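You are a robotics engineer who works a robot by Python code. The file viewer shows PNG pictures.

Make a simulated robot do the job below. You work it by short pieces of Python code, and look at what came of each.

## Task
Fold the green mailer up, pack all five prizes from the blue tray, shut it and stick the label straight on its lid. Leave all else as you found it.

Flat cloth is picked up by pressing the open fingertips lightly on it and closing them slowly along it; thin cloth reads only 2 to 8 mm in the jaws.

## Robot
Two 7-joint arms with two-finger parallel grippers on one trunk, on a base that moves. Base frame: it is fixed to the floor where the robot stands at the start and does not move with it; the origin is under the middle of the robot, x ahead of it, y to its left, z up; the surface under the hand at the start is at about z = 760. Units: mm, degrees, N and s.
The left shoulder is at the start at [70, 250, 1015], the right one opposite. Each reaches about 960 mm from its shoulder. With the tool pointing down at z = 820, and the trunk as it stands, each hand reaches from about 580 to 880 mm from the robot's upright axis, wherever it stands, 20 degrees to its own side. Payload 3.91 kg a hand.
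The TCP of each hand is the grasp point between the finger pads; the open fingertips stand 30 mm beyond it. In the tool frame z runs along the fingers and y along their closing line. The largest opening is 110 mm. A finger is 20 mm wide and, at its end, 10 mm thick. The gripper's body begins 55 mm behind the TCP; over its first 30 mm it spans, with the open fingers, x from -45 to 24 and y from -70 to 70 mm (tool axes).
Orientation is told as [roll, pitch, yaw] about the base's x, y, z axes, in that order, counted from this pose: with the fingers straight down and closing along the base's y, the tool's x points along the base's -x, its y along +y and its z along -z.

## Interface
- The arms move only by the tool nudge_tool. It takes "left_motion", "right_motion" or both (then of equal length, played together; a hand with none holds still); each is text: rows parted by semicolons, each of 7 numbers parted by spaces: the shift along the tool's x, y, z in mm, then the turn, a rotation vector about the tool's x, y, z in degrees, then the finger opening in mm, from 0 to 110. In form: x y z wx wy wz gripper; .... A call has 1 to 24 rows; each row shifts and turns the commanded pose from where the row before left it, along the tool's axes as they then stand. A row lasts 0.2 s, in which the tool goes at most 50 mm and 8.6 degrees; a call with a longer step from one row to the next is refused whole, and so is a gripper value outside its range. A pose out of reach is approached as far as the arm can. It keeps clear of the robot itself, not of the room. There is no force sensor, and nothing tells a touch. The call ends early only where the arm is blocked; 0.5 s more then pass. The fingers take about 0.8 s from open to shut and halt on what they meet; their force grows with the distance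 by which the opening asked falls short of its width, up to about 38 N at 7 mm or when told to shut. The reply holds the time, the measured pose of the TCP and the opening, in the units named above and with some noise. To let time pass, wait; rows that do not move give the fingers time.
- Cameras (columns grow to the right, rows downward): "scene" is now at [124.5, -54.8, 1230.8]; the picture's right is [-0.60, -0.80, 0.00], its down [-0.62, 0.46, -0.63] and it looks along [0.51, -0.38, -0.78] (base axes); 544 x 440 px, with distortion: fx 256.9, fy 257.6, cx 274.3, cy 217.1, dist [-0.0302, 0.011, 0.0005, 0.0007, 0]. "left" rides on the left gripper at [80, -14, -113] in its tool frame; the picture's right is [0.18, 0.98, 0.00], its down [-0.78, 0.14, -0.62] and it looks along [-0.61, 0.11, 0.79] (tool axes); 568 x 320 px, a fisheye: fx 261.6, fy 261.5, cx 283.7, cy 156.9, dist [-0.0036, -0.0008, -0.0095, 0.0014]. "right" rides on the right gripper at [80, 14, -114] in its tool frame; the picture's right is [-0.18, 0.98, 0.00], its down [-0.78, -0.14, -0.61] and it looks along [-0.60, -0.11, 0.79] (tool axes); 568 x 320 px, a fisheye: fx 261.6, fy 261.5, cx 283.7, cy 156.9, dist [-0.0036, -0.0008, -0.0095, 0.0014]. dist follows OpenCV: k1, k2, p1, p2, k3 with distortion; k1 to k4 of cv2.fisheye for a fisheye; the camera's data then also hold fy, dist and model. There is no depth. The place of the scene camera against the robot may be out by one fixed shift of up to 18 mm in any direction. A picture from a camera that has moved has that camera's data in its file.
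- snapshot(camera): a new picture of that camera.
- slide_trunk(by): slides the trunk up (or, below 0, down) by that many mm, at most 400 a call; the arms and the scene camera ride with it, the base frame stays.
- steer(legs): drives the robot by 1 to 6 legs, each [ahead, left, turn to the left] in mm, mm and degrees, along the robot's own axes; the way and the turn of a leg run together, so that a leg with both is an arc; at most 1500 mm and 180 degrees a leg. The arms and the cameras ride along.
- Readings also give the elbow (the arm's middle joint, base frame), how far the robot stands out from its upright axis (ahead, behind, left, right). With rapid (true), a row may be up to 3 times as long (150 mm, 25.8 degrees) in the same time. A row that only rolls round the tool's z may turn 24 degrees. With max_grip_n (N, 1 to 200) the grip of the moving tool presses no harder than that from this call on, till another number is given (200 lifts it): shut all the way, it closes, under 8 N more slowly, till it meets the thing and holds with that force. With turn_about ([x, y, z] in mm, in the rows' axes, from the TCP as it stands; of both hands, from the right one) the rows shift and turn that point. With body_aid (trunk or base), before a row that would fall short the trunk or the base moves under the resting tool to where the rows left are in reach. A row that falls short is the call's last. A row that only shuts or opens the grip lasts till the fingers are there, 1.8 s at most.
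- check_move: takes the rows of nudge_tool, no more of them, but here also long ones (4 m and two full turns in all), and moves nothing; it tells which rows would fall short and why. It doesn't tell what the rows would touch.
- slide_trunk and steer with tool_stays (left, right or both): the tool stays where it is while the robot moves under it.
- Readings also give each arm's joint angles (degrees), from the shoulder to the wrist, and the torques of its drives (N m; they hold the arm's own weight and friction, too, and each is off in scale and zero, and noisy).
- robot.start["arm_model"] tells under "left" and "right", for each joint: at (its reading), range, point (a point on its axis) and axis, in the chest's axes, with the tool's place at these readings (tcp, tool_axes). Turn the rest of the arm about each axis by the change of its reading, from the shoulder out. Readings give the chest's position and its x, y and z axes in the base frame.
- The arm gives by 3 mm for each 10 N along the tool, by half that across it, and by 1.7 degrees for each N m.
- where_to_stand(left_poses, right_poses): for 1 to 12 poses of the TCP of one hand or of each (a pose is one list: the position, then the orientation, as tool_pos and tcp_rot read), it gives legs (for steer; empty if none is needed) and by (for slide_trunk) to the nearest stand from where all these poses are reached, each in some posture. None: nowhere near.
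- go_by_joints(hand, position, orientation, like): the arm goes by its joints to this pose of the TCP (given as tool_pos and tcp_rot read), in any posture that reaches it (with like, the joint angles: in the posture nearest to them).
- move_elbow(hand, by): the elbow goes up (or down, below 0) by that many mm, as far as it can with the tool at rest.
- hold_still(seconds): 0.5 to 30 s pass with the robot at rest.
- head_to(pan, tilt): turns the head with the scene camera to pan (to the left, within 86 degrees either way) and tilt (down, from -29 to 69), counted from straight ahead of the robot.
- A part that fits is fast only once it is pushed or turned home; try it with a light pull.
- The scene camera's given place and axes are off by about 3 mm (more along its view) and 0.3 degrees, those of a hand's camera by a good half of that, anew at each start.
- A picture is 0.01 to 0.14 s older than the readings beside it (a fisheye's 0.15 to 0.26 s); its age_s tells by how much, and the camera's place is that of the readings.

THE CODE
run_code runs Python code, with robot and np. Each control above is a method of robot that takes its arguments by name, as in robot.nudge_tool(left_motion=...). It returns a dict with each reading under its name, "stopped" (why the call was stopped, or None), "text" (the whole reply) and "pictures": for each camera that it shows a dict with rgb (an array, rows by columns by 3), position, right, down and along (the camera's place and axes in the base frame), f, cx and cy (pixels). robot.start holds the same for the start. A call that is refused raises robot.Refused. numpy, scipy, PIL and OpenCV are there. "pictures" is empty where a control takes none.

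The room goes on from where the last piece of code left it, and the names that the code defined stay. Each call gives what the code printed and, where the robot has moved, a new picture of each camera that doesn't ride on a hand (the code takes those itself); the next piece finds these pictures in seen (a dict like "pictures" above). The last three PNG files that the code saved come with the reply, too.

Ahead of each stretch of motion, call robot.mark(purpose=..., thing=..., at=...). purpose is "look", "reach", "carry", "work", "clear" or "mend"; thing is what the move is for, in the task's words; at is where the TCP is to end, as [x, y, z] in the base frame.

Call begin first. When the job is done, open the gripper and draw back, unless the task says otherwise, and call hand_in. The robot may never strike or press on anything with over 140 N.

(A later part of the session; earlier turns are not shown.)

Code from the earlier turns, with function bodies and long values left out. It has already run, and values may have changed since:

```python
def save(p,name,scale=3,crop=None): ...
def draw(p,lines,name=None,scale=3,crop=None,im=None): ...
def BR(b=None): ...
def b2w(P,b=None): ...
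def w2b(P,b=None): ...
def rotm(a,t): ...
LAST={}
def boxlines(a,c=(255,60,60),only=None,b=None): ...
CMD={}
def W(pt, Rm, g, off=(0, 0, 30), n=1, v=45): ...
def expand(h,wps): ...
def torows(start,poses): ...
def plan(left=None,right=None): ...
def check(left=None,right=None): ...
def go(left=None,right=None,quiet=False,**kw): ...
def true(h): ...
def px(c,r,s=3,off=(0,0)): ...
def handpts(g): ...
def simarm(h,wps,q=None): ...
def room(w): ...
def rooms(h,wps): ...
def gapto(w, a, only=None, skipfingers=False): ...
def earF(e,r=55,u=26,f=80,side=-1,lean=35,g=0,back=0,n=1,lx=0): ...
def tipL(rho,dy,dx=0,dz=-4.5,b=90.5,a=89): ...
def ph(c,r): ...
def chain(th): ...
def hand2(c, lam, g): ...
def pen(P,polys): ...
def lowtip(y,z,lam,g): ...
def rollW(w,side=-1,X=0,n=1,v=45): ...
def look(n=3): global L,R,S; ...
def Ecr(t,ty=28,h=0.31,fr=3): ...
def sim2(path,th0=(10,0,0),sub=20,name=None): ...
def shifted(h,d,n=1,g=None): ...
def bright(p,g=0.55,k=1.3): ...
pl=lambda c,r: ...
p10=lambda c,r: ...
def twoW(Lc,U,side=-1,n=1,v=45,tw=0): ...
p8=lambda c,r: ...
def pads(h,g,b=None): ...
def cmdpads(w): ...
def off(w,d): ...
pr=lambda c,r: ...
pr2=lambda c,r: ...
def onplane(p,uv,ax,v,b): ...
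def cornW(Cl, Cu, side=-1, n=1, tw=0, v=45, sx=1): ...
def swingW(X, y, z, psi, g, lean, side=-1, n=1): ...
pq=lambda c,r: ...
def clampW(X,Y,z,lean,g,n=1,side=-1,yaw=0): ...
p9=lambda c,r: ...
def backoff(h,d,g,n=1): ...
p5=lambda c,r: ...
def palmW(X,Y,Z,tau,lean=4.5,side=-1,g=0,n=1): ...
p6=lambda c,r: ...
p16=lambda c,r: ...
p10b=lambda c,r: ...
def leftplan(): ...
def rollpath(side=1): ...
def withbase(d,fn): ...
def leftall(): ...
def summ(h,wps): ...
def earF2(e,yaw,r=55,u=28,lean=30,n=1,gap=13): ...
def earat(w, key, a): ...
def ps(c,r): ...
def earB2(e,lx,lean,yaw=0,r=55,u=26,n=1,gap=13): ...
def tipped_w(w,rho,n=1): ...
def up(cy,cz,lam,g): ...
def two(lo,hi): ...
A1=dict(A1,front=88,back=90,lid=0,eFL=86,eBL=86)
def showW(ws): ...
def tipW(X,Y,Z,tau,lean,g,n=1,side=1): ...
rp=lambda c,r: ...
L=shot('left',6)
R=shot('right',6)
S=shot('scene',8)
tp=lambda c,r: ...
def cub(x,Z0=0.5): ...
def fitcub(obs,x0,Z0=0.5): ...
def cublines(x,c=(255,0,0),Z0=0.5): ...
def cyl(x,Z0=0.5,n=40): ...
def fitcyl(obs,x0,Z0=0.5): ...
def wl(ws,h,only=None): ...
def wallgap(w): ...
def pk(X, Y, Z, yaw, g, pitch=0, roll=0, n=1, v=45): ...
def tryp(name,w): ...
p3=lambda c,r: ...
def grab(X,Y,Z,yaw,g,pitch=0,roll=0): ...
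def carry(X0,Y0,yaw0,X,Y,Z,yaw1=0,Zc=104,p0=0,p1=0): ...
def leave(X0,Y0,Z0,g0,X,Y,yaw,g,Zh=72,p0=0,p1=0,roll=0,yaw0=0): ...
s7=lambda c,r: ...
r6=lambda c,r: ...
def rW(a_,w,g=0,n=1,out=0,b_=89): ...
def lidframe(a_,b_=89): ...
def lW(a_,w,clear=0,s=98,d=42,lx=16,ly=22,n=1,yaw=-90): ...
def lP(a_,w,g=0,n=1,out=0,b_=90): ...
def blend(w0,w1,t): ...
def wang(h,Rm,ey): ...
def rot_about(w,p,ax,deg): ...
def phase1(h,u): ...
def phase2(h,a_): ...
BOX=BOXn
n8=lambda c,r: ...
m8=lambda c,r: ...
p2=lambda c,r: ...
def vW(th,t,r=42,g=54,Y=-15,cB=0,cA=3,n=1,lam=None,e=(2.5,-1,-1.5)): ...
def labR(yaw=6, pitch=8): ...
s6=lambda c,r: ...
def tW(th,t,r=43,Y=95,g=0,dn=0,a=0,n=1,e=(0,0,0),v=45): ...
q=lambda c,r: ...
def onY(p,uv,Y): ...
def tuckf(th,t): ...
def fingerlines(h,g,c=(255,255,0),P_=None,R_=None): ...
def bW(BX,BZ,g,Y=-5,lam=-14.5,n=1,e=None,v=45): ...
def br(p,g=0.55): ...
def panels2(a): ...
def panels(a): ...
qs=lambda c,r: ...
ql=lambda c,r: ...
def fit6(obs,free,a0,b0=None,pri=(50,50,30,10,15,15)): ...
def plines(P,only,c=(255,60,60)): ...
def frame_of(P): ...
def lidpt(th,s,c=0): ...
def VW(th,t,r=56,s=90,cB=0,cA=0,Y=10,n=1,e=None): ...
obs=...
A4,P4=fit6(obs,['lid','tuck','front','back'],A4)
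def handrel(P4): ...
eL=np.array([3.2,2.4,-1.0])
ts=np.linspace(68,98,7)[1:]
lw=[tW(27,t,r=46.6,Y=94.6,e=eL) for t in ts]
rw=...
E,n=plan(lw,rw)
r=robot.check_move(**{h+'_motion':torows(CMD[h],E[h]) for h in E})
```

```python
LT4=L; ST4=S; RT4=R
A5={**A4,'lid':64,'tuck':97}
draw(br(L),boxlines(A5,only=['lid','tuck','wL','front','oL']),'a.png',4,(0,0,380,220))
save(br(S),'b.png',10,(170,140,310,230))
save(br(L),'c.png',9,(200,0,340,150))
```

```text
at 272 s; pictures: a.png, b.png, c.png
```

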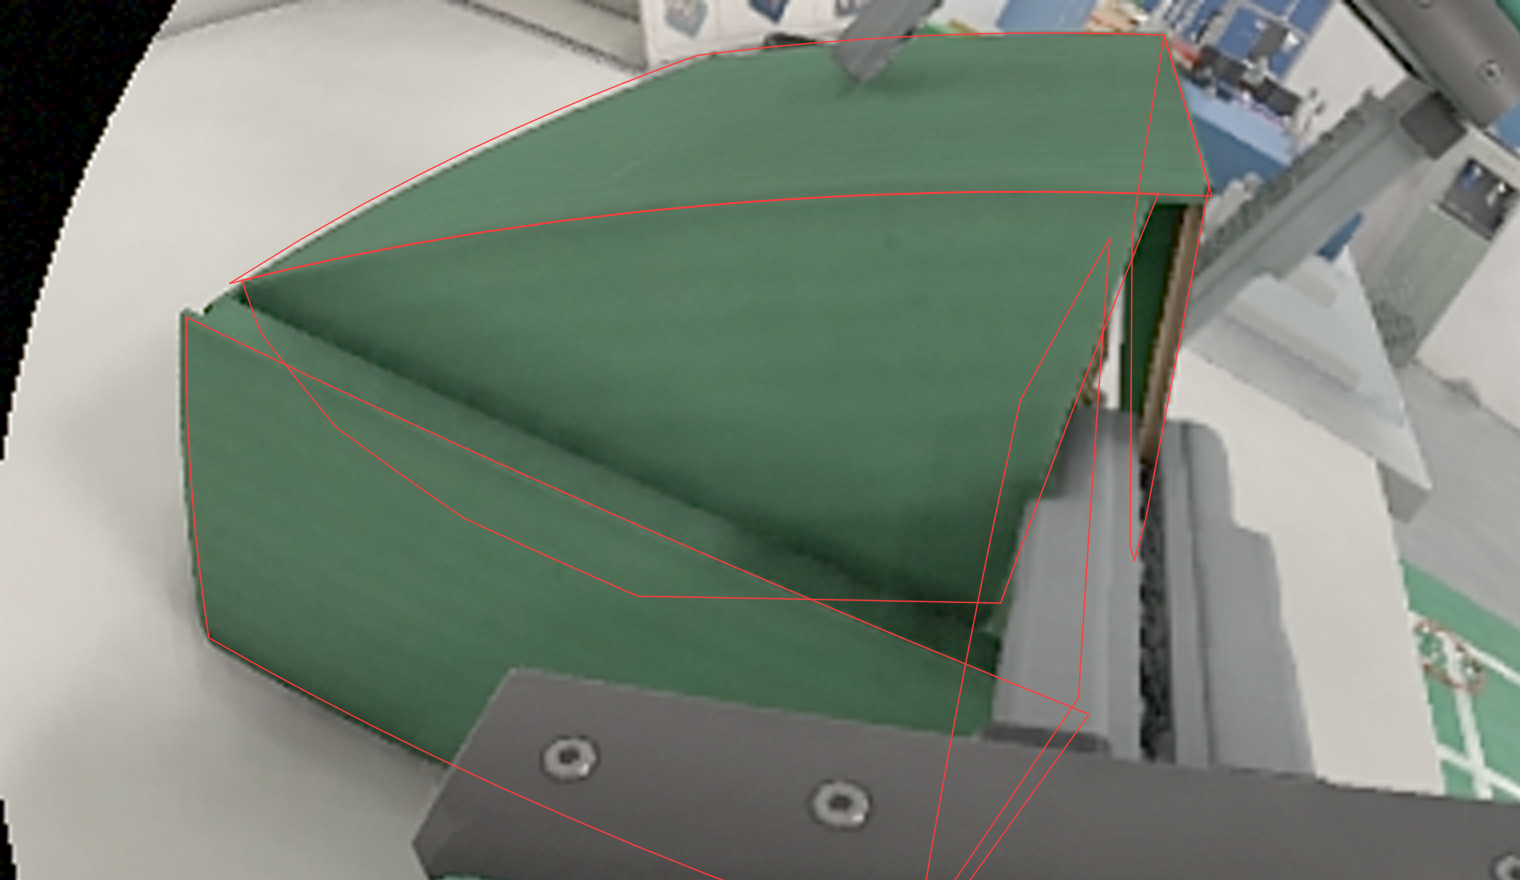

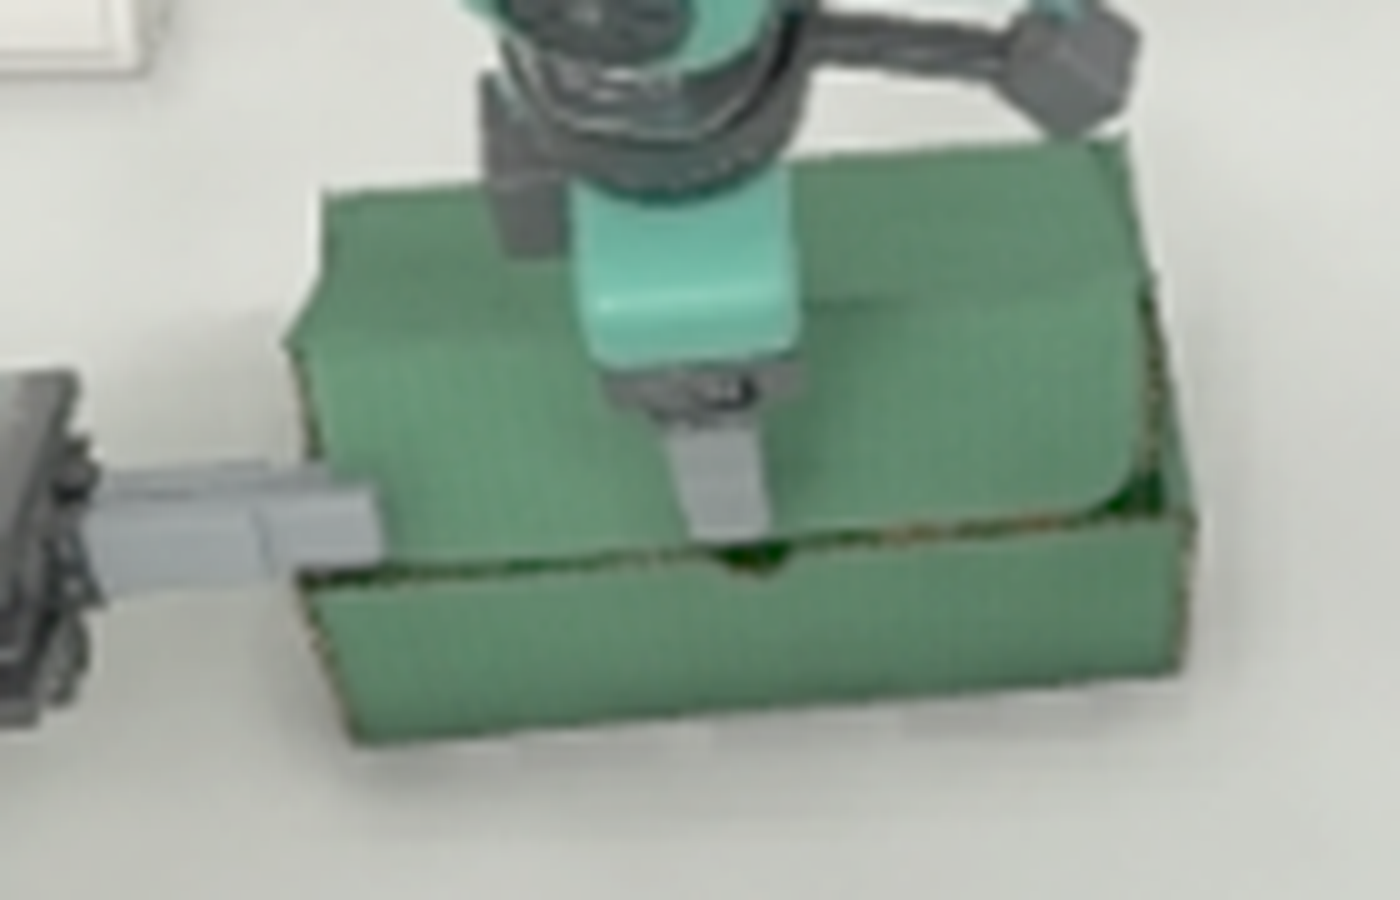

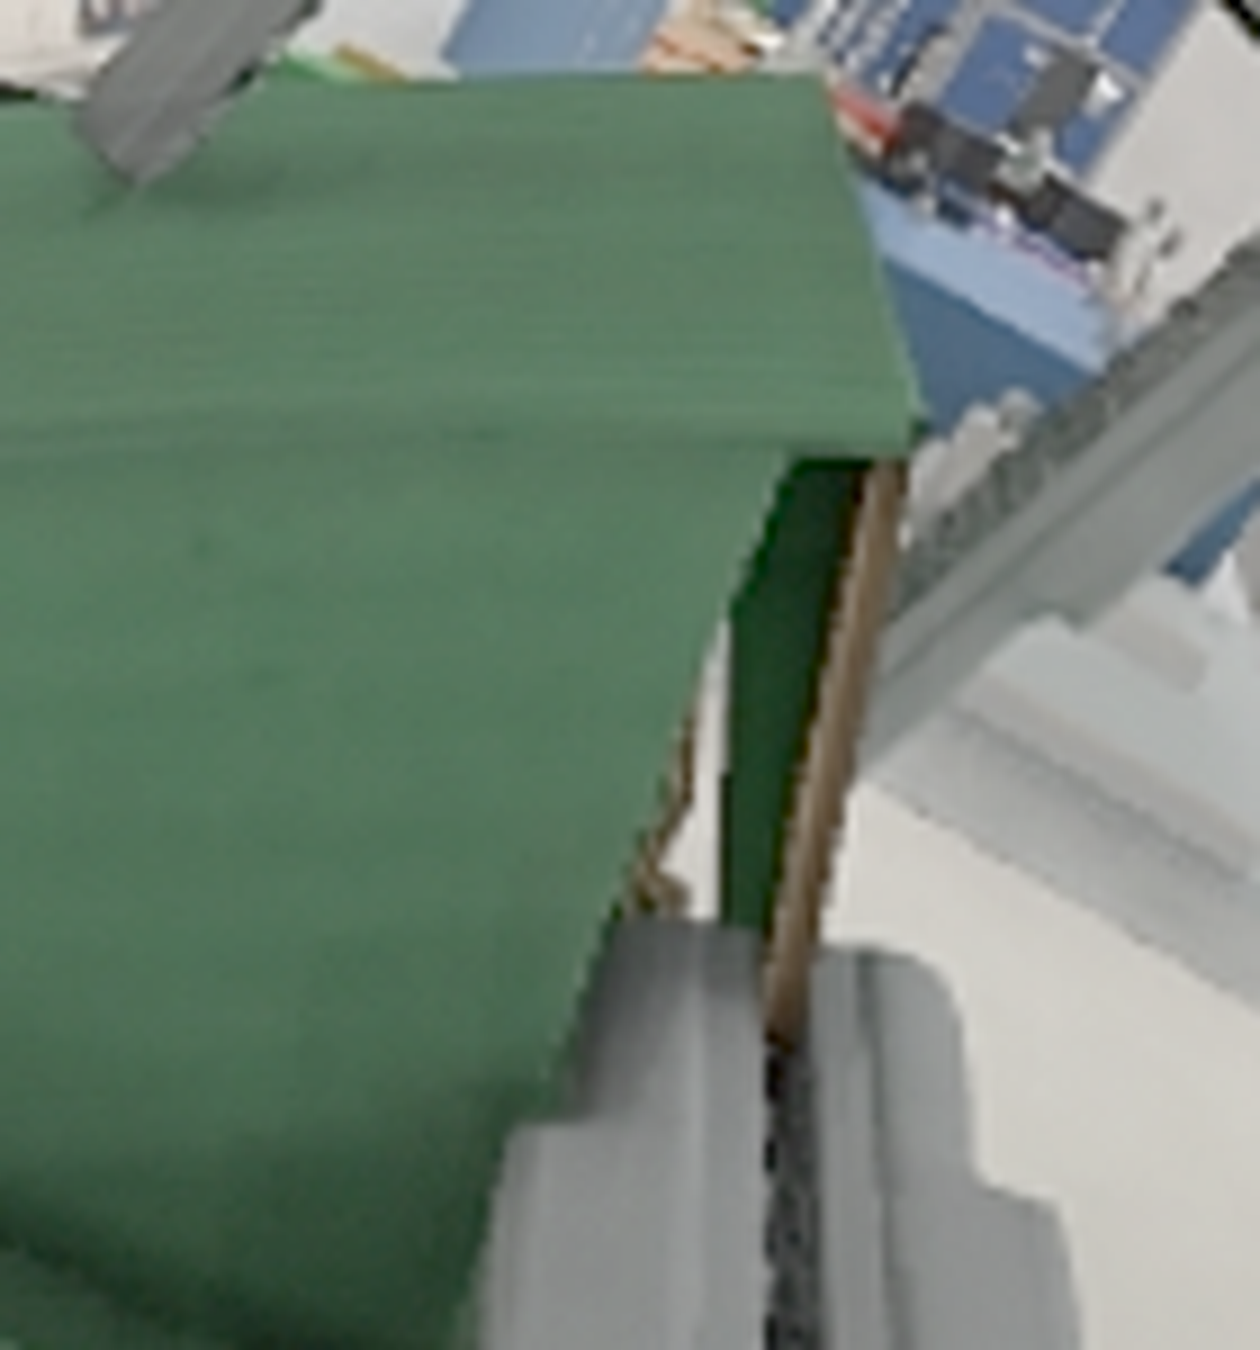

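```python
qc=lambda c,r: px(c,r,9,(200,0))
obs=[(S,'base',3,qs(357,746)),(S,'base',0,qs(1182,670)),(S,'oL',2,qs(323,188)),(S,'oR',2,qs(1126,132)),(S,'oR',3,qs(1198,515)),
     (S,'lid',2,qs(284,345)),(S,'lid',1,qs(1158,280)),(S,'tuck',(3,4),qs(450,566)),(S,'tuck',(3,4),qs(1030,513)),(S,'front',(1,2),qs(450,583)),(S,'front',(1,2),qs(1100,521)),
     (L,'lid',2,ql(1207,196)),(L,'lid',1,ql(1163,36)),(L,'base',2,ql(208,640)),(L,'oL',(0,1),ql(440,764)),(L,'oL',2,ql(185,314)),(L,'oL',(2,3),ql(700,548)),
     (L,'tuck',(6,7),qc(800,960)),(L,'tuck',(3,4),qc(724,860)),(L,'front',(1,2),qc(688,750)),(L,'wL',(5,6),qc(620,905)),
     (R,'lid',(1,2),ph(675,60)),(R,'lid',(1,2),ph(740,400)),(R,'lid',(0,3),ph(350,50)),(R,'lid',(0,3),ph(450,330))]
A5,P5=fit6(obs,['lid','tuck','front','back'],A5)
for n in['base','lid','tuck','front','wL']: print(n,w2b(P5[n]).round(1).tolist())
handrel(P5)
draw(br(L),plines(P5,['lid','tuck','wL','front','oL']),'a.png',9,(200,0,340,150))
draw(br(R),plines(P5,['lid','tuck','front']),'b.png',3,(100,0,450,220))
```

```text
{'lid': 61.9, 'tuck': 99.4, 'front': 88.6, 'back': 91.3, 'dx': 0.0, 'dy': -0.0, 'dz': -1.9, 'yaw': -0.7, 'pitch': 0.8, 'roll': 0.6} res [-0.2 -0.7 -0.4  0.4  0.5 -0.2 -0.3  0.3 -0.   0.   0.5  0.1  0.3  0.6 -0.7  0.3 -0.7  0.6  0.7  0.6  0.9  2.6  0.5 -0.4 -0.9 -0.4  0.4 -0.5  0.3  0.3  0.1
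 -0.6 -0.5 -1.4 -0.6  0.2]
base [[-80.5, -122.0, -2.2], [77.5, -124.0, -4.3], [80.5, 122.0, -1.6], [-77.4, 123.9, 0.5]]
lid [[76.9, -113.8, 69.3], [-61.8, -112.9, 141.8], [-59.0, 111.1, 144.3], [79.7, 110.2, 71.8]]
tuck [[-61.8, -107.9, 141.8], [-77.7, -106.1, 93.4], [-81.0, -101.0, 83.0], [-82.3, -89.9, 78.9], [-80.1, 90.1, 80.9], [-78.5, 101.0, 85.3], [-75.0, 105.8, 95.8], [-59.1, 106.1, 144.2]]
front [[-80.5, -119.0, -2.2], [-81.2, -119.8, 69.8], [-78.2, 120.1, 72.5], [-77.5, 120.9, 0.5]]
wL [[76.6, 110.2, 73.4], [71.1, 110.0, 65.0], [52.5, 109.7, 53.3], [24.2, 109.5, 46.6], [-9.8, 109.3, 46.3], [-63.8, 109.7, 74.6], [-53.3, 111.1, 141.3]]
left mid r,Y,n [56.6 95.5 -0.5]
left mid r,Y,n [36.6 95.9 -0.6]
B r,Y,n [55.4  9.6  3.2] [-80.6   9.5  91.5]  A s,n [90.9  1. ] [ -1.7   9.5 113.7]
at 272 s; pictures: a.png, b.png
```

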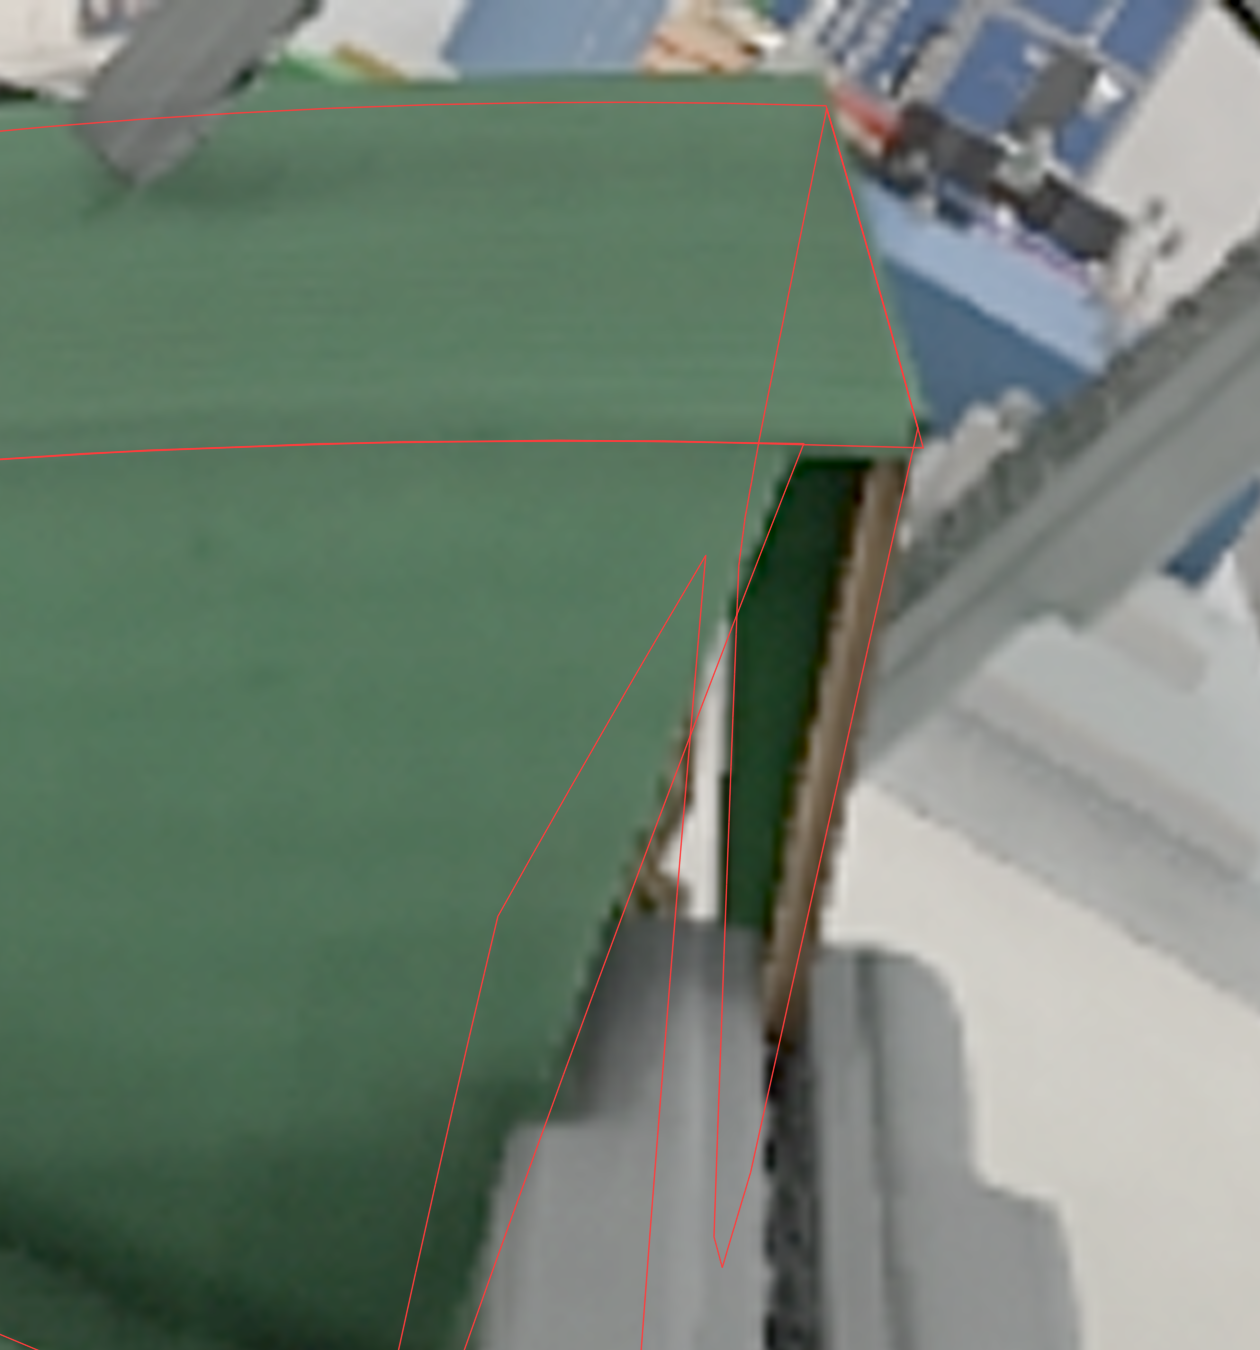

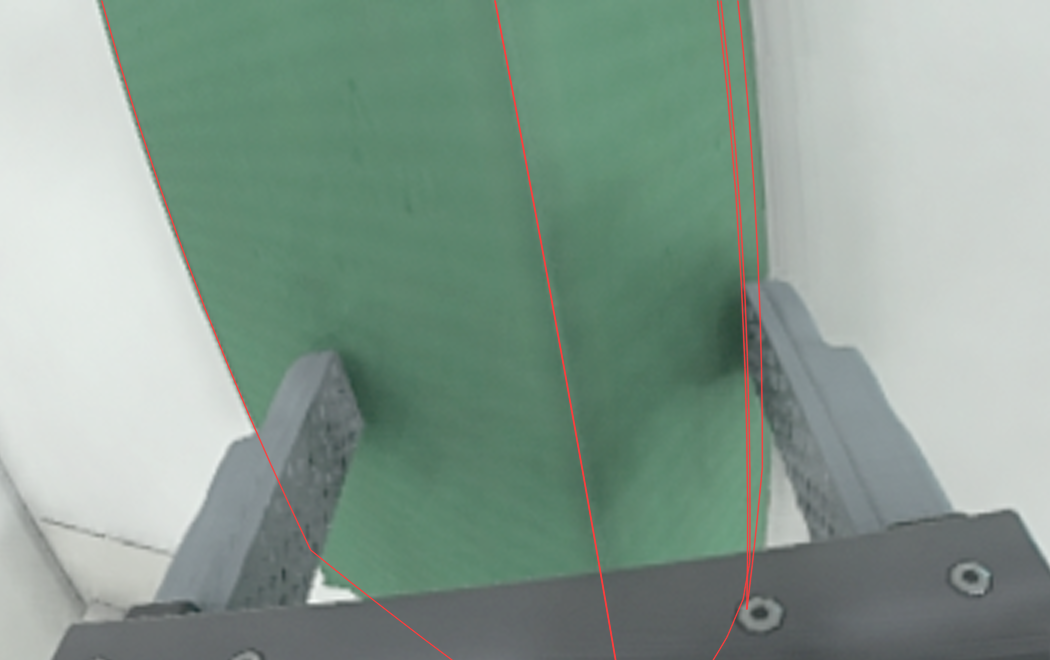

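```python
c=CMD['right']; yv=c['R'][:,1]; yv=yv if (yv@BR()[:,0])>0 else -yv
rs=dict(P=c['P']+yv*1.75+[0,0,-0.5],R=c['R'].copy(),g=c['g']-3.5,n=1)
K_,et,nt=tuckf(27,98)
l0=dict(CMD['left'],n=1); l1=shifted('left',nt*2.4,g=7.); l2=dict(l1,n=2); l3=shifted('left',nt*2.4+[0,22,0],n=2,g=7.)
robot.mark(purpose='work',thing='tuck flap of the green mailer',at=rs['P'].tolist())
go(left=[l0,l1,l2,l3],right=[rs])
look(); save(br(S),'s.png',10,(170,140,310,230)); save(br(L),'l.png',4,(0,0,380,220))
```

```text
t 274.1 rows 6
 left: tip [-76.6 117.5 102.5] err [-3.3 -1.5  2.6] [-0.2 -0.3  0.2] rd [-3.9  0.8  0.7] gap 7.5 q [  76.   54. -118.   86. -156.  -57.   60.] tau [18.7  3.   9.   2.4  0.5 -0.8  0.2] elb [-298.  528.  335.]
 right: tip [-39.1   9.7 102.1] err [-4.   5.7  0.9] [0.1 0.2 0. ] rd [-4.2  3.   1.1] gap 77.7 q [ 106.   -1. -126.   84.   95.  -53.  -14.] tau [22.8  1.6  7.2 -3.4 -0.2  0.  -0.1] elb [-249. -274.  503.]
at 274 s; pictures: scene, r.png, s.png, l.png
```

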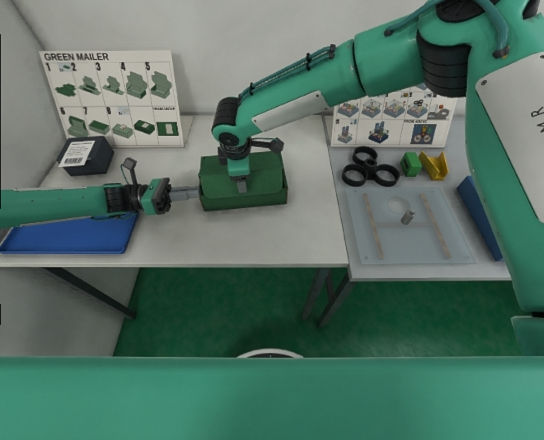

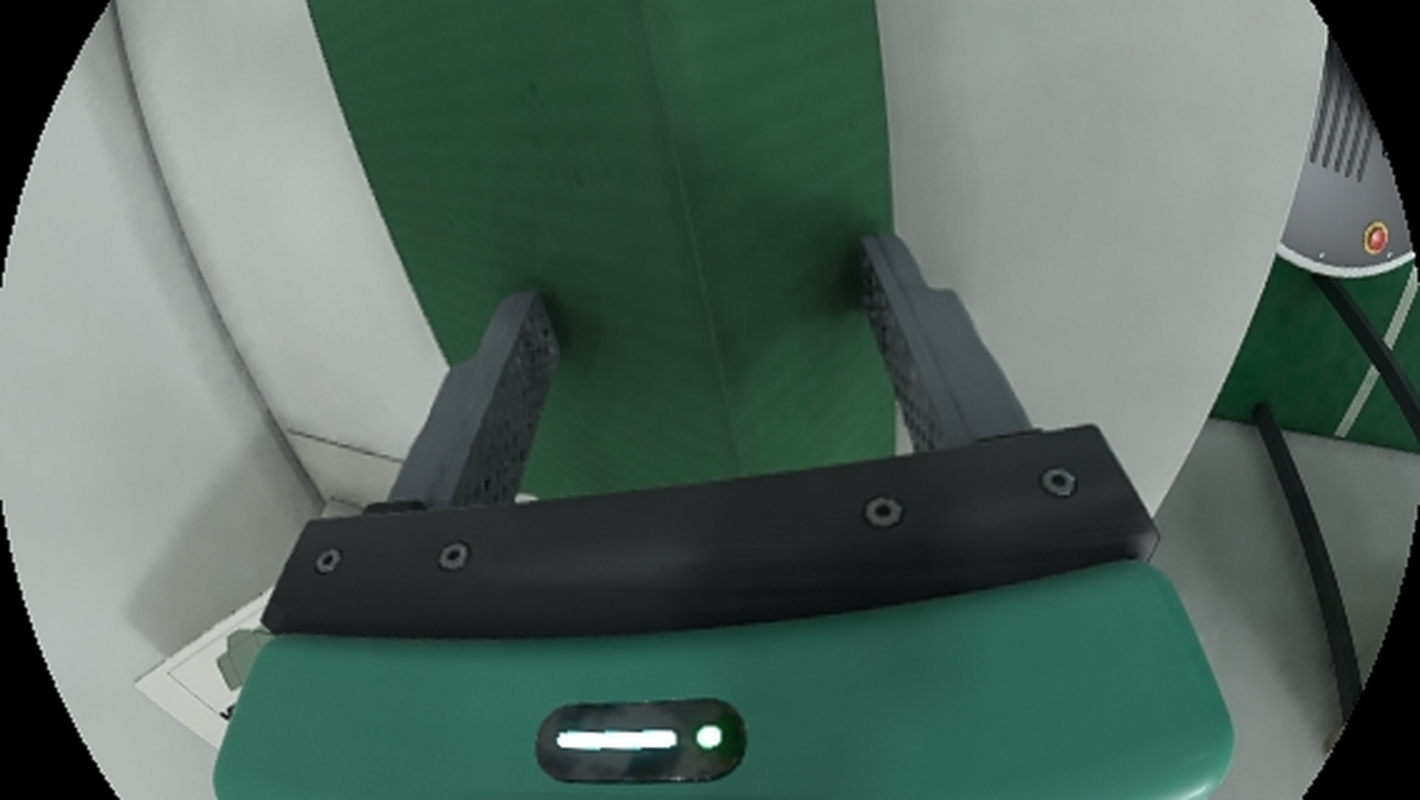

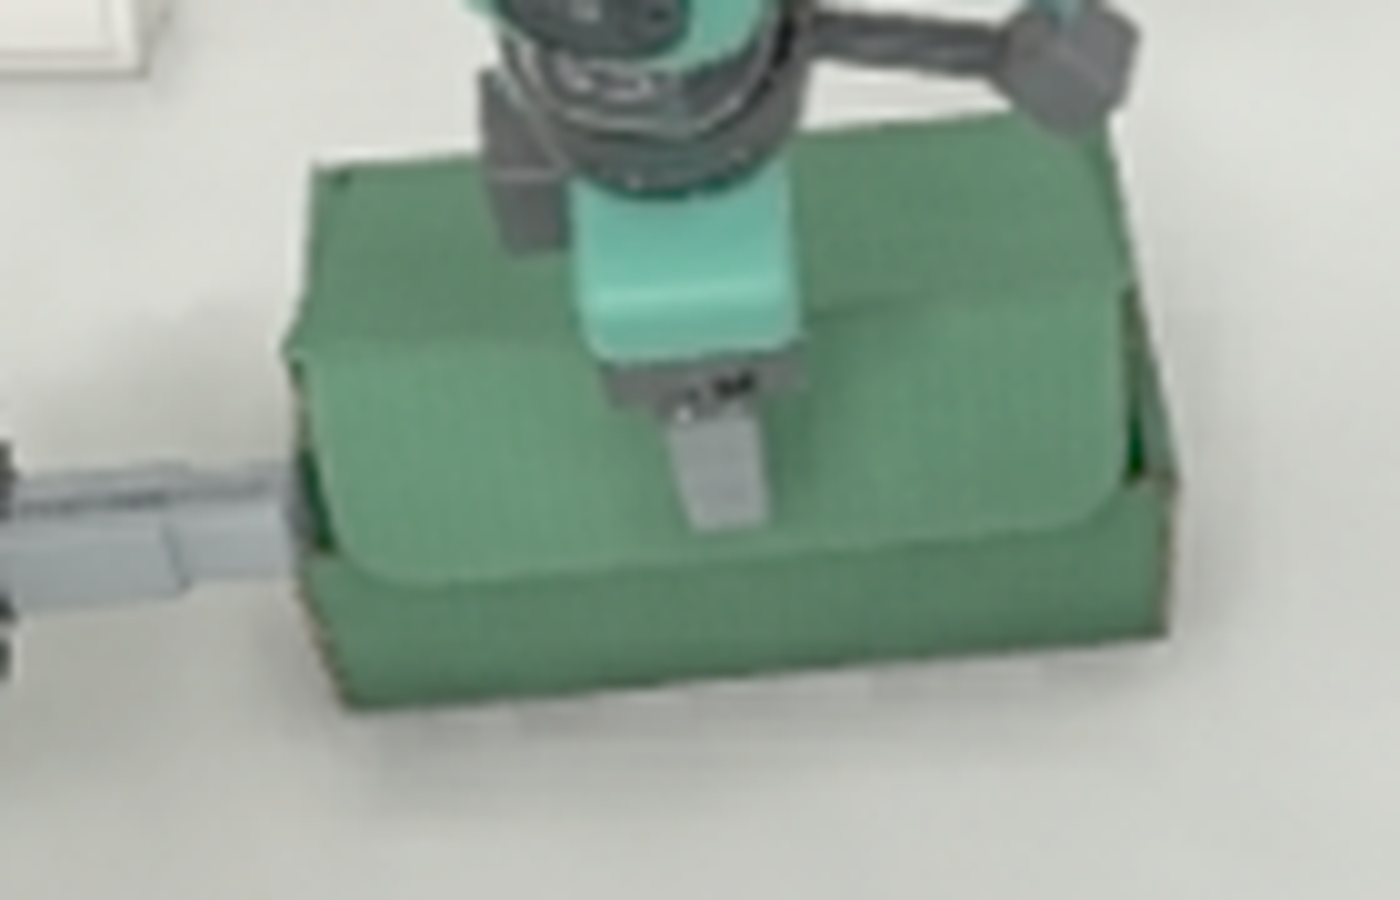

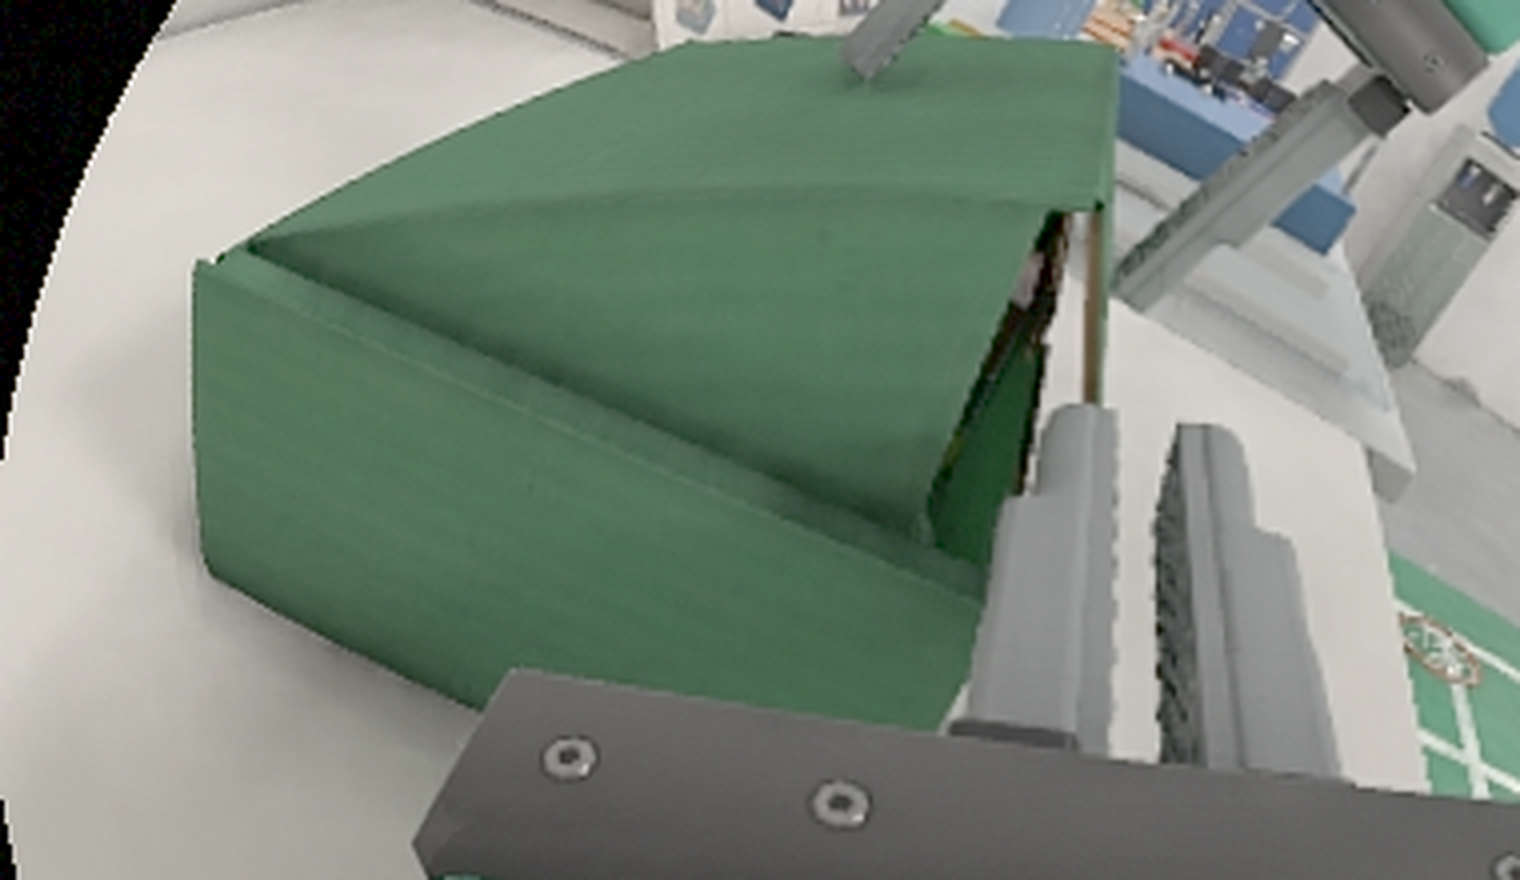

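```python
LT5=L; ST5=S; RT5=R
obs=[(S,'base',3,qs(347,712)),(S,'base',0,qs(1168,634)),(S,'oL',2,qs(313,163)),(S,'oR',3,qs(1180,478)),
     (S,'lid',2,qs(282,354)),(S,'lid',1,qs(1138,283)),(S,'tuck',(3,4),qs(450,583)),(S,'tuck',(3,4),qs(1030,527)),(S,'front',(1,2),qs(325,550)),(S,'front',(1,2),qs(1140,477)),
     (L,'lid',2,ql(1100,204)),(L,'lid',1,ql(1114,48)),(L,'base',2,ql(208,572)),(L,'oL',(0,1),ql(480,708)),(L,'oL',2,ql(197,264)),(L,'oL',(2,3),ql(700,483)),
     (L,'tuck',(6,7),ql(1091,390)),(L,'front',(1,2),ql(1026,470)),(L,'wL',(5,6),ql(930,500)),(L,'oL',(0,3),ql(950,715)),
     (R,'lid',(1,2),ph(650,60)),(R,'lid',(1,2),ph(728,400)),(R,'lid',(0,3),ph(325,50)),(R,'lid',(0,3),ph(436,330)),(R,'tuck',(3,4),ph(884,100))]
A6,P6=fit6(obs,['lid','tuck','front','back'],{**A5,'back':90,'front':89.5},pri=(50,50,1,10,0.7,0.7))
for n in['base','lid','tuck','front','wL']: print(n,w2b(P6[n]).round(1).tolist())
handrel(P6)
draw(br(L),plines(P6,['lid','tuck','wL','front','oL']),'a.png',4,(0,0,380,220))
```

```text
{'lid': 67.0, 'tuck': 85.4, 'front': 89.2, 'back': 90.1, 'dx': 10.7, 'dy': 4.6, 'dz': -0.8, 'yaw': -0.0, 'pitch': 0.9, 'roll': 0.4} res [-0.4  0.2 -0.7  0.6 -0.3  0.3 -0.3  0.2 -0.1 -0.1 -0.1  0.2 -0.3  0.3  0.5  0.8 -0.5  0.4  1.   0.7  1.3  0.6 -0.1  0.3  0.8  0.  -2.2 -0.3 -0.3  1.4  1.1
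 -1.4 -0.9 -2.1 -1.2]
base [[-68.4, -118.4, -0.5], [89.6, -118.5, -2.9], [89.8, 127.5, -1.2], [-68.2, 127.6, 1.2]]
lid [[90.6, -108.0, 70.7], [-52.6, -108.3, 133.8], [-52.5, 115.7, 135.3], [90.8, 116.0, 72.3]]
tuck [[-52.6, -103.3, 133.8], [-76.8, -102.0, 88.9], [-82.0, -96.9, 79.3], [-84.2, -85.9, 75.4], [-84.0, 94.1, 76.6], [-81.9, 105.1, 80.7], [-76.7, 110.0, 90.4], [-52.5, 110.7, 135.3]]
front [[-68.4, -115.4, -0.5], [-68.3, -115.9, 71.5], [-68.1, 124.1, 73.2], [-68.2, 124.6, 1.2]]
wL [[87.6, 116.0, 73.7], [82.6, 115.7, 64.9], [64.9, 115.2, 52.0], [37.1, 114.6, 43.5], [3.2, 114.1, 40.9], [-52.6, 113.9, 65.5], [-46.5, 115.7, 132.7]]
left mid r,Y,n [ 50.2 113.5   3.9]
left mid r,Y,n [ 30.5 113.7   7.3]
B r,Y,n [49.2  5.7  0.7] [-76.5   9.7  91.6]  A s,n [101.2   0.4] [ -1.7   9.7 112.7]
at 274 s; pictures: a.png
```

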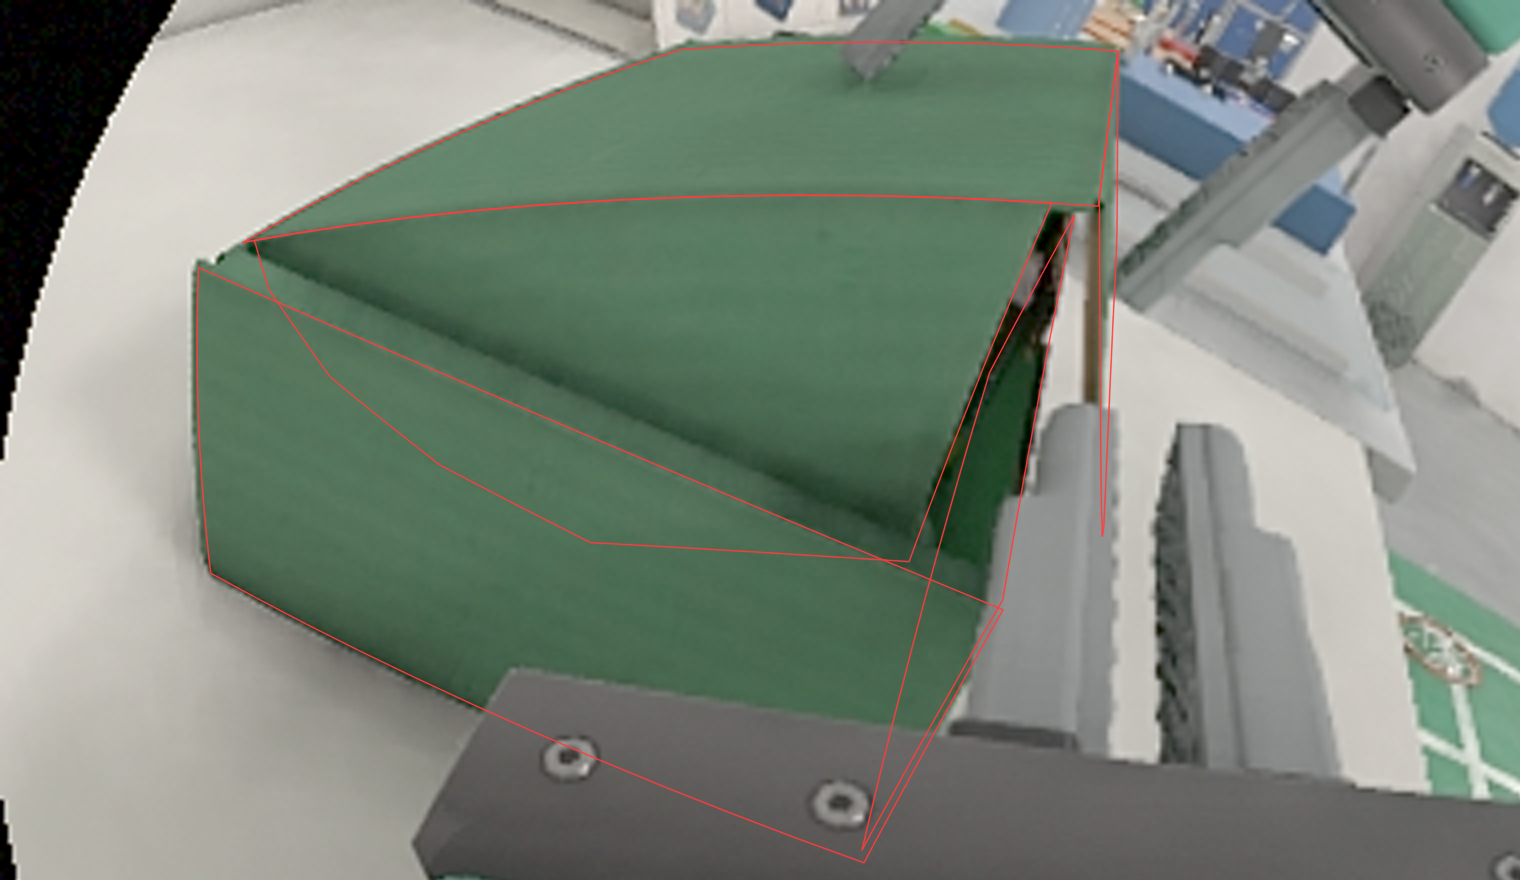

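```python
BOX['o']=b2w([10.9,4.6,0])
for nm,uv in[('poster right foot',ps(415,467)),('poster foot mid',ps(150,470)),('side foot back',ps(455,347)),('wall foot',ps(700,338))]:
    print(nm,onplane(ST4,uv,2,-2,BOX).round(0))
def blkR(tilt,yaw=0):
    t_=np.radians(tilt); z=np.array([0,-np.cos(t_),-np.sin(t_)]); x=np.array([0,-np.sin(t_),np.cos(t_)])
    return rotm([0,0,1],np.radians(yaw))@np.stack([x,np.cross(z,x),z],1)
eL=np.array([3.3,1.8,-1.5])
tilt=55
wF=W(np.array([122.5,22,38])+eL,blkR(tilt),50,v=20)
wE=W(np.array([131,40,64])+eL,blkR(tilt),50)
wD=W(np.array([125,95,105])+eL,blkR(45),50)
wC=W(np.array([40,150,110])+eL,BR().T@blend(CMD['left'],wD,0.6),35)
wB=W(np.array([-70,140,104])+eL,BR().T@blend(CMD['left'],wD,0.1),10)
seq=[wB,wC,wD,wE,wF]
A6b={**A6,'lid':66.5}
for (o,p) in zip(simarm('left',seq),expand('left',seq)): print(o,gapto(p,A6b,['lid','wL','oL','back','tuck','sL']))
check(left=seq)
Pr=CMD['right']['P']+handpts(78)@CMD['right']['R'].T
print([round(np.linalg.norm((p['P']+handpts(p['g'])@p['R'].T)[:,None]-Pr[None],axis=2).min()) for p in expand('left',seq)])
```

```text
poster right foot [227. 208.  -2.]
poster foot mid [253. 449.  -2.]
side foot back [409. 182.  -2.]
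wall foot [395. -67.  -2.]
(0, array([  87.,   51., -132.,   83., -151.,  -60.,   58.]), np.float64(0.0), array([-286.,  513.,  374.]), 57) {'lid': 35, 'tuck': 34, 'wL': 30, 'oL': 24, 'sL': 24}
(1, array([  92.,   47., -136.,   78., -154.,  -59.,   61.]), np.float64(0.1), array([-267.,  491.,  397.]), 78) {'lid': 32, 'tuck': 43, 'wL': 31, 'oL': 29, 'sL': 29}
(2, array([  96.,   42., -140.,   72., -157.,  -59.,   65.]), np.float64(0.1), array([-249.,  465.,  417.]), 93) {'lid': 33, 'wL': 33, 'oL': 35, 'sL': 35}
(3, array([  98.,   37., -143.,   65., -160.,  -60.,   68.]), np.float64(0.2), array([-232.,  436.,  431.]), 96) {'back': 45, 'lid': 39, 'wL': 39, 'oL': 41, 'sL': 41}
(4, array([  99.,   31., -146.,   60., -161.,  -59.,   70.]), np.float64(0.3), array([-216.,  399.,  438.]), 96) {'back': 33, 'lid': 27, 'wL': 27, 'oL': 30, 'sL': 31}
(5, array([  99.,   25., -147.,   53., -163.,  -58.,   73.]), np.float64(5.3), array([-202.,  362.,  439.]), 96) {'back': 25, 'lid': 21, 'wL': 21, 'oL': 26, 'sL': 25}
(6, array([  97.,   19., -147.,   45., -164.,  -60.,   76.]), np.float64(30.5), array([-192.,  321.,  434.]), 96) {'back': 27, 'lid': 27, 'wL': 29, 'oL': 34, 'sL': 31}
(7, array([  97.,   15., -147.,   43., -164.,  -57.,   80.]), np.float64(55.7), array([-186.,  288.,  428.]), 77) {'back': 18, 'lid': 18, 'wL': 32, 'oL': 40, 'sL': 35}
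(8, array([  95.,   10., -147.,   39., -164.,  -57.,   84.]), np.float64(81.9), array([-184.,  254.,  418.]), 57) {'back': 16, 'lid': 16, 'wL': 39, 'sL': 45}
(9, array([  94.,    9., -147.,   40., -164.,  -55.,   84.]), np.float64(79.8), array([-183.,  249.,  411.]), 44) {'back': 11, 'lid': 11, 'wL': 27, 'oL': 40, 'sL': 35}
(10, array([  93.,    8., -147.,   39., -164.,  -54.,   84.]), np.float64(77.7), array([-183.,  244.,  403.]), 31) {'back': 7, 'lid': 7, 'wL': 23, 'oL': 34, 'sL': 30}
11 rows: left hand would fall short: row 7, 8, 9 (row 7: joint 3, 5 at its end (1 is at the shoulder); short by 31.0 mm and 7.0 degrees; another posture of the arm reaches the last pose; with body_aid the robot looks for a place from which the rows are in reach)
[126, 132, 135, 138, 125, 119, 122, 111, 96, 87, 76]
at 274 s; pictures: scene
```

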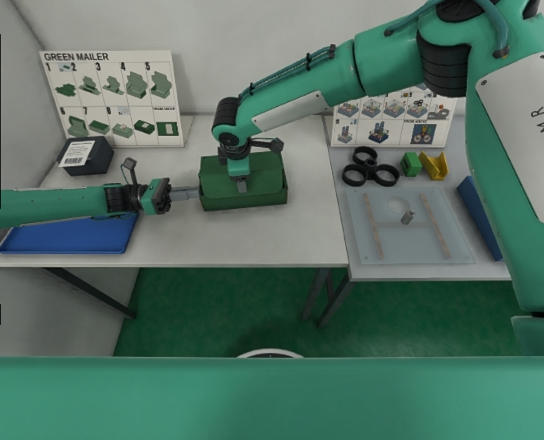

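```python
for tilt,yaw,g,Yt in[(12,0,100,15),(20,0,100,15),(12,0,60,48),(20,0,60,48),(12,0,8,52),(5,0,100,15)]:
    Xc=81.5+g/2+15
    wF=W(np.array([Xc,Yt,46])+eL,blkR(tilt,yaw),g,v=30)
    wE=W(np.array([Xc+10,110,62])+eL,blkR(tilt,yaw),g)
    wC=W(np.array([Xc-25,150,80])+eL,BR().T@blend(CMD['left'],wE,0.85),g)
    wB=W(np.array([-70,142,102])+eL,BR().T@blend(CMD['left'],wE,0.1),10)
    seq=[wB,wC,wE,wF]; sm=simarm('left',seq)
    print(tilt,yaw,g,Yt,'maxerr',max(o[2] for o in sm),sm[-1],min(min(gapto(p,A6b,['lid','wL','oL','back','tuck','sL']).values(),default=99) for p in expand('left',seq)[:-1]))
    check(left=seq)
```

```text
12 0 100 15 maxerr 26.1 (11, array([  71.,   10., -131.,   13., -148.,  -75.,   64.]), np.float64(20.2), array([-209.,  256.,  261.]), 22) 7
12 rows: left hand would fall short: row 7, 8 (row 7: the arm is stretched; short by 28.0 mm and 2.0 degrees; the last pose is in reach with the trunk moved by -100.0 mm; with body_aid the robot looks for a place from which the rows are in reach)
20 0 100 15 maxerr 16.8 (11, array([  72.,    8., -135.,   10., -152.,  -75.,   68.]), np.float64(11.6), array([-206.,  244.,  267.]), 35) 7
12 rows: left hand would fall short: row 7, 8 (row 7: the arm is stretched; short by 9.0 mm and 1.0 degrees; the last pose is in reach with the trunk moved by -50.0 mm; with body_aid the robot looks for a place from which the rows are in reach)
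12 0 60 48 maxerr 11.2 (9, array([  69.,   11., -131.,    8., -148.,  -82.,   64.]), np.float64(5.7), array([-215.,  262.,  247.]), 22) 8
10 rows: left hand would fall short: row 7 (row 7: joint 4 at its end (1 is at the shoulder); short by 20.0 mm and 1.0 degrees; the last pose is in reach with the trunk moved by -50.0 mm; with body_aid the robot looks for a place from which the rows are in reach)
20 0 60 48 maxerr 2.4 (9, array([  74.,   14., -135.,   18., -152.,  -75.,   65.]), np.float64(0.1), array([-203.,  279.,  282.]), 35) 7
10 rows: every row is in reach
12 0 8 52 maxerr 0.0 (9, array([  75.,   19., -131.,   29., -148.,  -74.,   58.]), np.float64(0.0), array([-206.,  317.,  287.]), 22) 8
10 rows: every row is in reach
5 0 100 15 maxerr 35.9 (11, array([  66.,    6., -127.,    2., -145.,  -83.,   65.]), np.float64(29.1), array([-224.,  228.,  225.]), 9) 7
12 rows: left hand would fall short: row 6, 7, 8 (row 6: the arm is stretched; short by 10.0 mm and 1.0 degrees; the last pose is in reach with the trunk moved by -100.0 mm; with body_aid the robot looks for a place from which the rows are in reach)
at 274 s; pictures: scene
```

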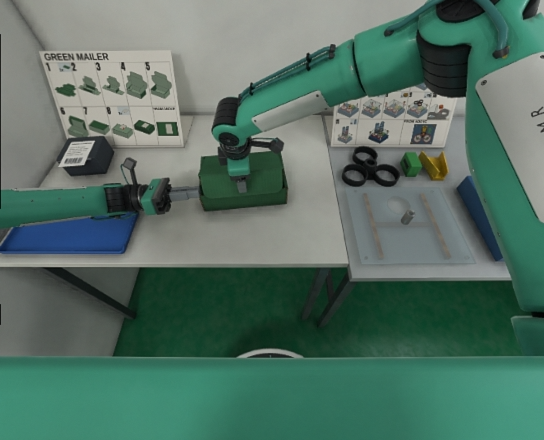

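```python
for tilt,yaw,Yt in[(20,-11,48),(20,-11,55),(26,-11,50),(20,-6,52)]:
    g=7.; Xc=81.3+13.5+0.5
    wF=W(np.array([Xc,Yt,45])+eL,blkR(tilt,yaw),g,v=30)
    wE=W(np.array([Xc+8,105,66])+eL,blkR(tilt,yaw*0.6),g)
    wC=W(np.array([Xc-15,145,84])+eL,BR().T@blend(CMD['left'],wE,0.85),g)
    wB=W(np.array([-65,142,102])+eL,BR().T@blend(CMD['left'],wE,0.1),g)
    seq=[wB,wC,wE,wF]; sm=simarm('left',seq)
    print(tilt,yaw,g,Yt,'maxerr',max(o[2] for o in sm),sm[-1],[min(gapto(p,A6b,['lid','wL','oL','back','tuck','sL']).values(),default=99) for p in expand('left',seq)],gapto(wF,A6b,['lid','wL','oL','back','tuck','sL'],True))
    check(left=seq)
showW([wF])
```

```text
20 -11 7.0 48 maxerr 3.1 (9, array([  72.,   10., -137.,    9., -154.,  -88.,   64.]), np.float64(3.1), array([-208.,  256.,  262.]), 34) [25, 24, 23, 24, 25, 5, 13, 10, 7, 5] {'back': 16, 'lid': 21, 'wL': 21, 'oL': 12, 'sL': 12}
10 rows: every row is in reach
20 -11 7.0 55 maxerr 3.2 (8, array([  72.,   11., -137.,    9., -154.,  -89.,   64.]), np.float64(3.2), array([-208.,  259.,  262.]), 34) [25, 24, 23, 24, 25, 5, 13, 8, 5] {'back': 22, 'lid': 28, 'wL': 28, 'oL': 18, 'sL': 18}
9 rows: every row is in reach
26 -11 7.0 50 maxerr 0.1 (8, array([  77.,   13., -140.,   19., -157.,  -81.,   63.]), np.float64(0.1), array([-198.,  274.,  298.]), 35) [25, 24, 24, 24, 25, 5, 13, 8, 5] {'back': 18, 'lid': 22, 'wL': 22, 'oL': 13, 'sL': 13}
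9 rows: every row is in reach
20 -6 7.0 52 maxerr 0.0 (8, array([  77.,   17., -136.,   27., -153.,  -76.,   61.]), np.float64(0.0), array([-200.,  300.,  301.]), 34) [25, 24, 24, 24, 25, 5, 12, 7, 3] {'back': 16, 'lid': 20, 'wL': 20, 'oL': 13, 'sL': 13}
9 rows: every row is in reach
 tip [98.6 53.8 43.5] z [-0.1  -0.93 -0.34] x [-0.04 -0.34  0.94] g 7.0 n 1
at 274 s; pictures: scene
```

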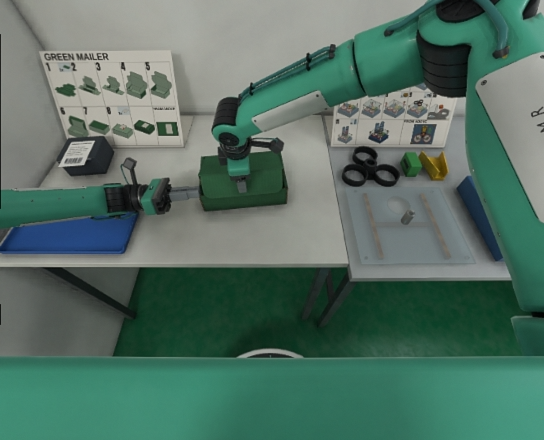

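```python
tilt,yaw,Yt,g=26,-9,47,7.; Xc=95.5
wF=W(np.array([Xc,Yt,45])+eL,blkR(tilt,yaw),g,v=30)
wE=W(np.array([Xc+11,105,70])+eL,blkR(tilt,yaw*0.5),g)
wC=W(np.array([Xc,148,90])+eL,BR().T@blend(CMD['left'],wE,0.88),g)
wB=W(np.array([-68,143,102])+eL,BR().T@blend(CMD['left'],wE,0.1),g)
seq=[wB,wC,wE,wF]; sm=simarm('left',seq)
print(sm[-1],[min(gapto(p,A6b,['lid','wL','oL','back','tuck','sL']).values(),default=99) for p in expand('left',seq)])
robot.mark(purpose='mend',thing='green mailer',at=wF['P'].tolist())
go(left=seq)
look(); save(S,'s.png',4,(80,30,400,310)); save(br(L),'l.png',2.5)
P_,R_=true('left'); print([w2b(P_+R_@[x,s*13.6,30]).round(1) for s in(-1,1) for x in(-10,10)])
```

```text
(9, array([  79.,   15., -140.,   26., -157.,  -77.,   63.]), np.float64(0.1), array([-195.,  287.,  313.]), 35) [26, 26, 27, 28, 31, 13, 16, 11, 8, 4]
t 276.6 rows 10
 left: tip [100.2  48.9  51.7] err [1.  0.3 7.9] [-0.7 -0.5  0.6] rd [-0.1  4.5  7.3] gap 7.2 q [  79.   18. -131.   29. -165.  -74.   64.] tau [20.  -4.2  2.6  0.4 -0.9 -0.  -0.1] elb [-203.  301.  312.]
 right: tip [-50.1   6.3 102.6] err [-4.2  6.9  1.4] [-0.1  0.1 -0. ] rd [-4.   3.8  0.6] gap 78.8 q [ 106.   -1. -126.   84.   95.  -53.  -14.] tau [23.   2.   6.6 -4.4 -0.5  0.2 -0.1] elb [-260. -279.  500.]
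[array([114.4,  51.1,  42.9]), array([112.9,  42.7,  60.9]), array([87.5, 55.1, 42.6]), array([86. , 46.6, 60.6])]
at 277 s; pictures: scene, r.png, s.png, l.png
```

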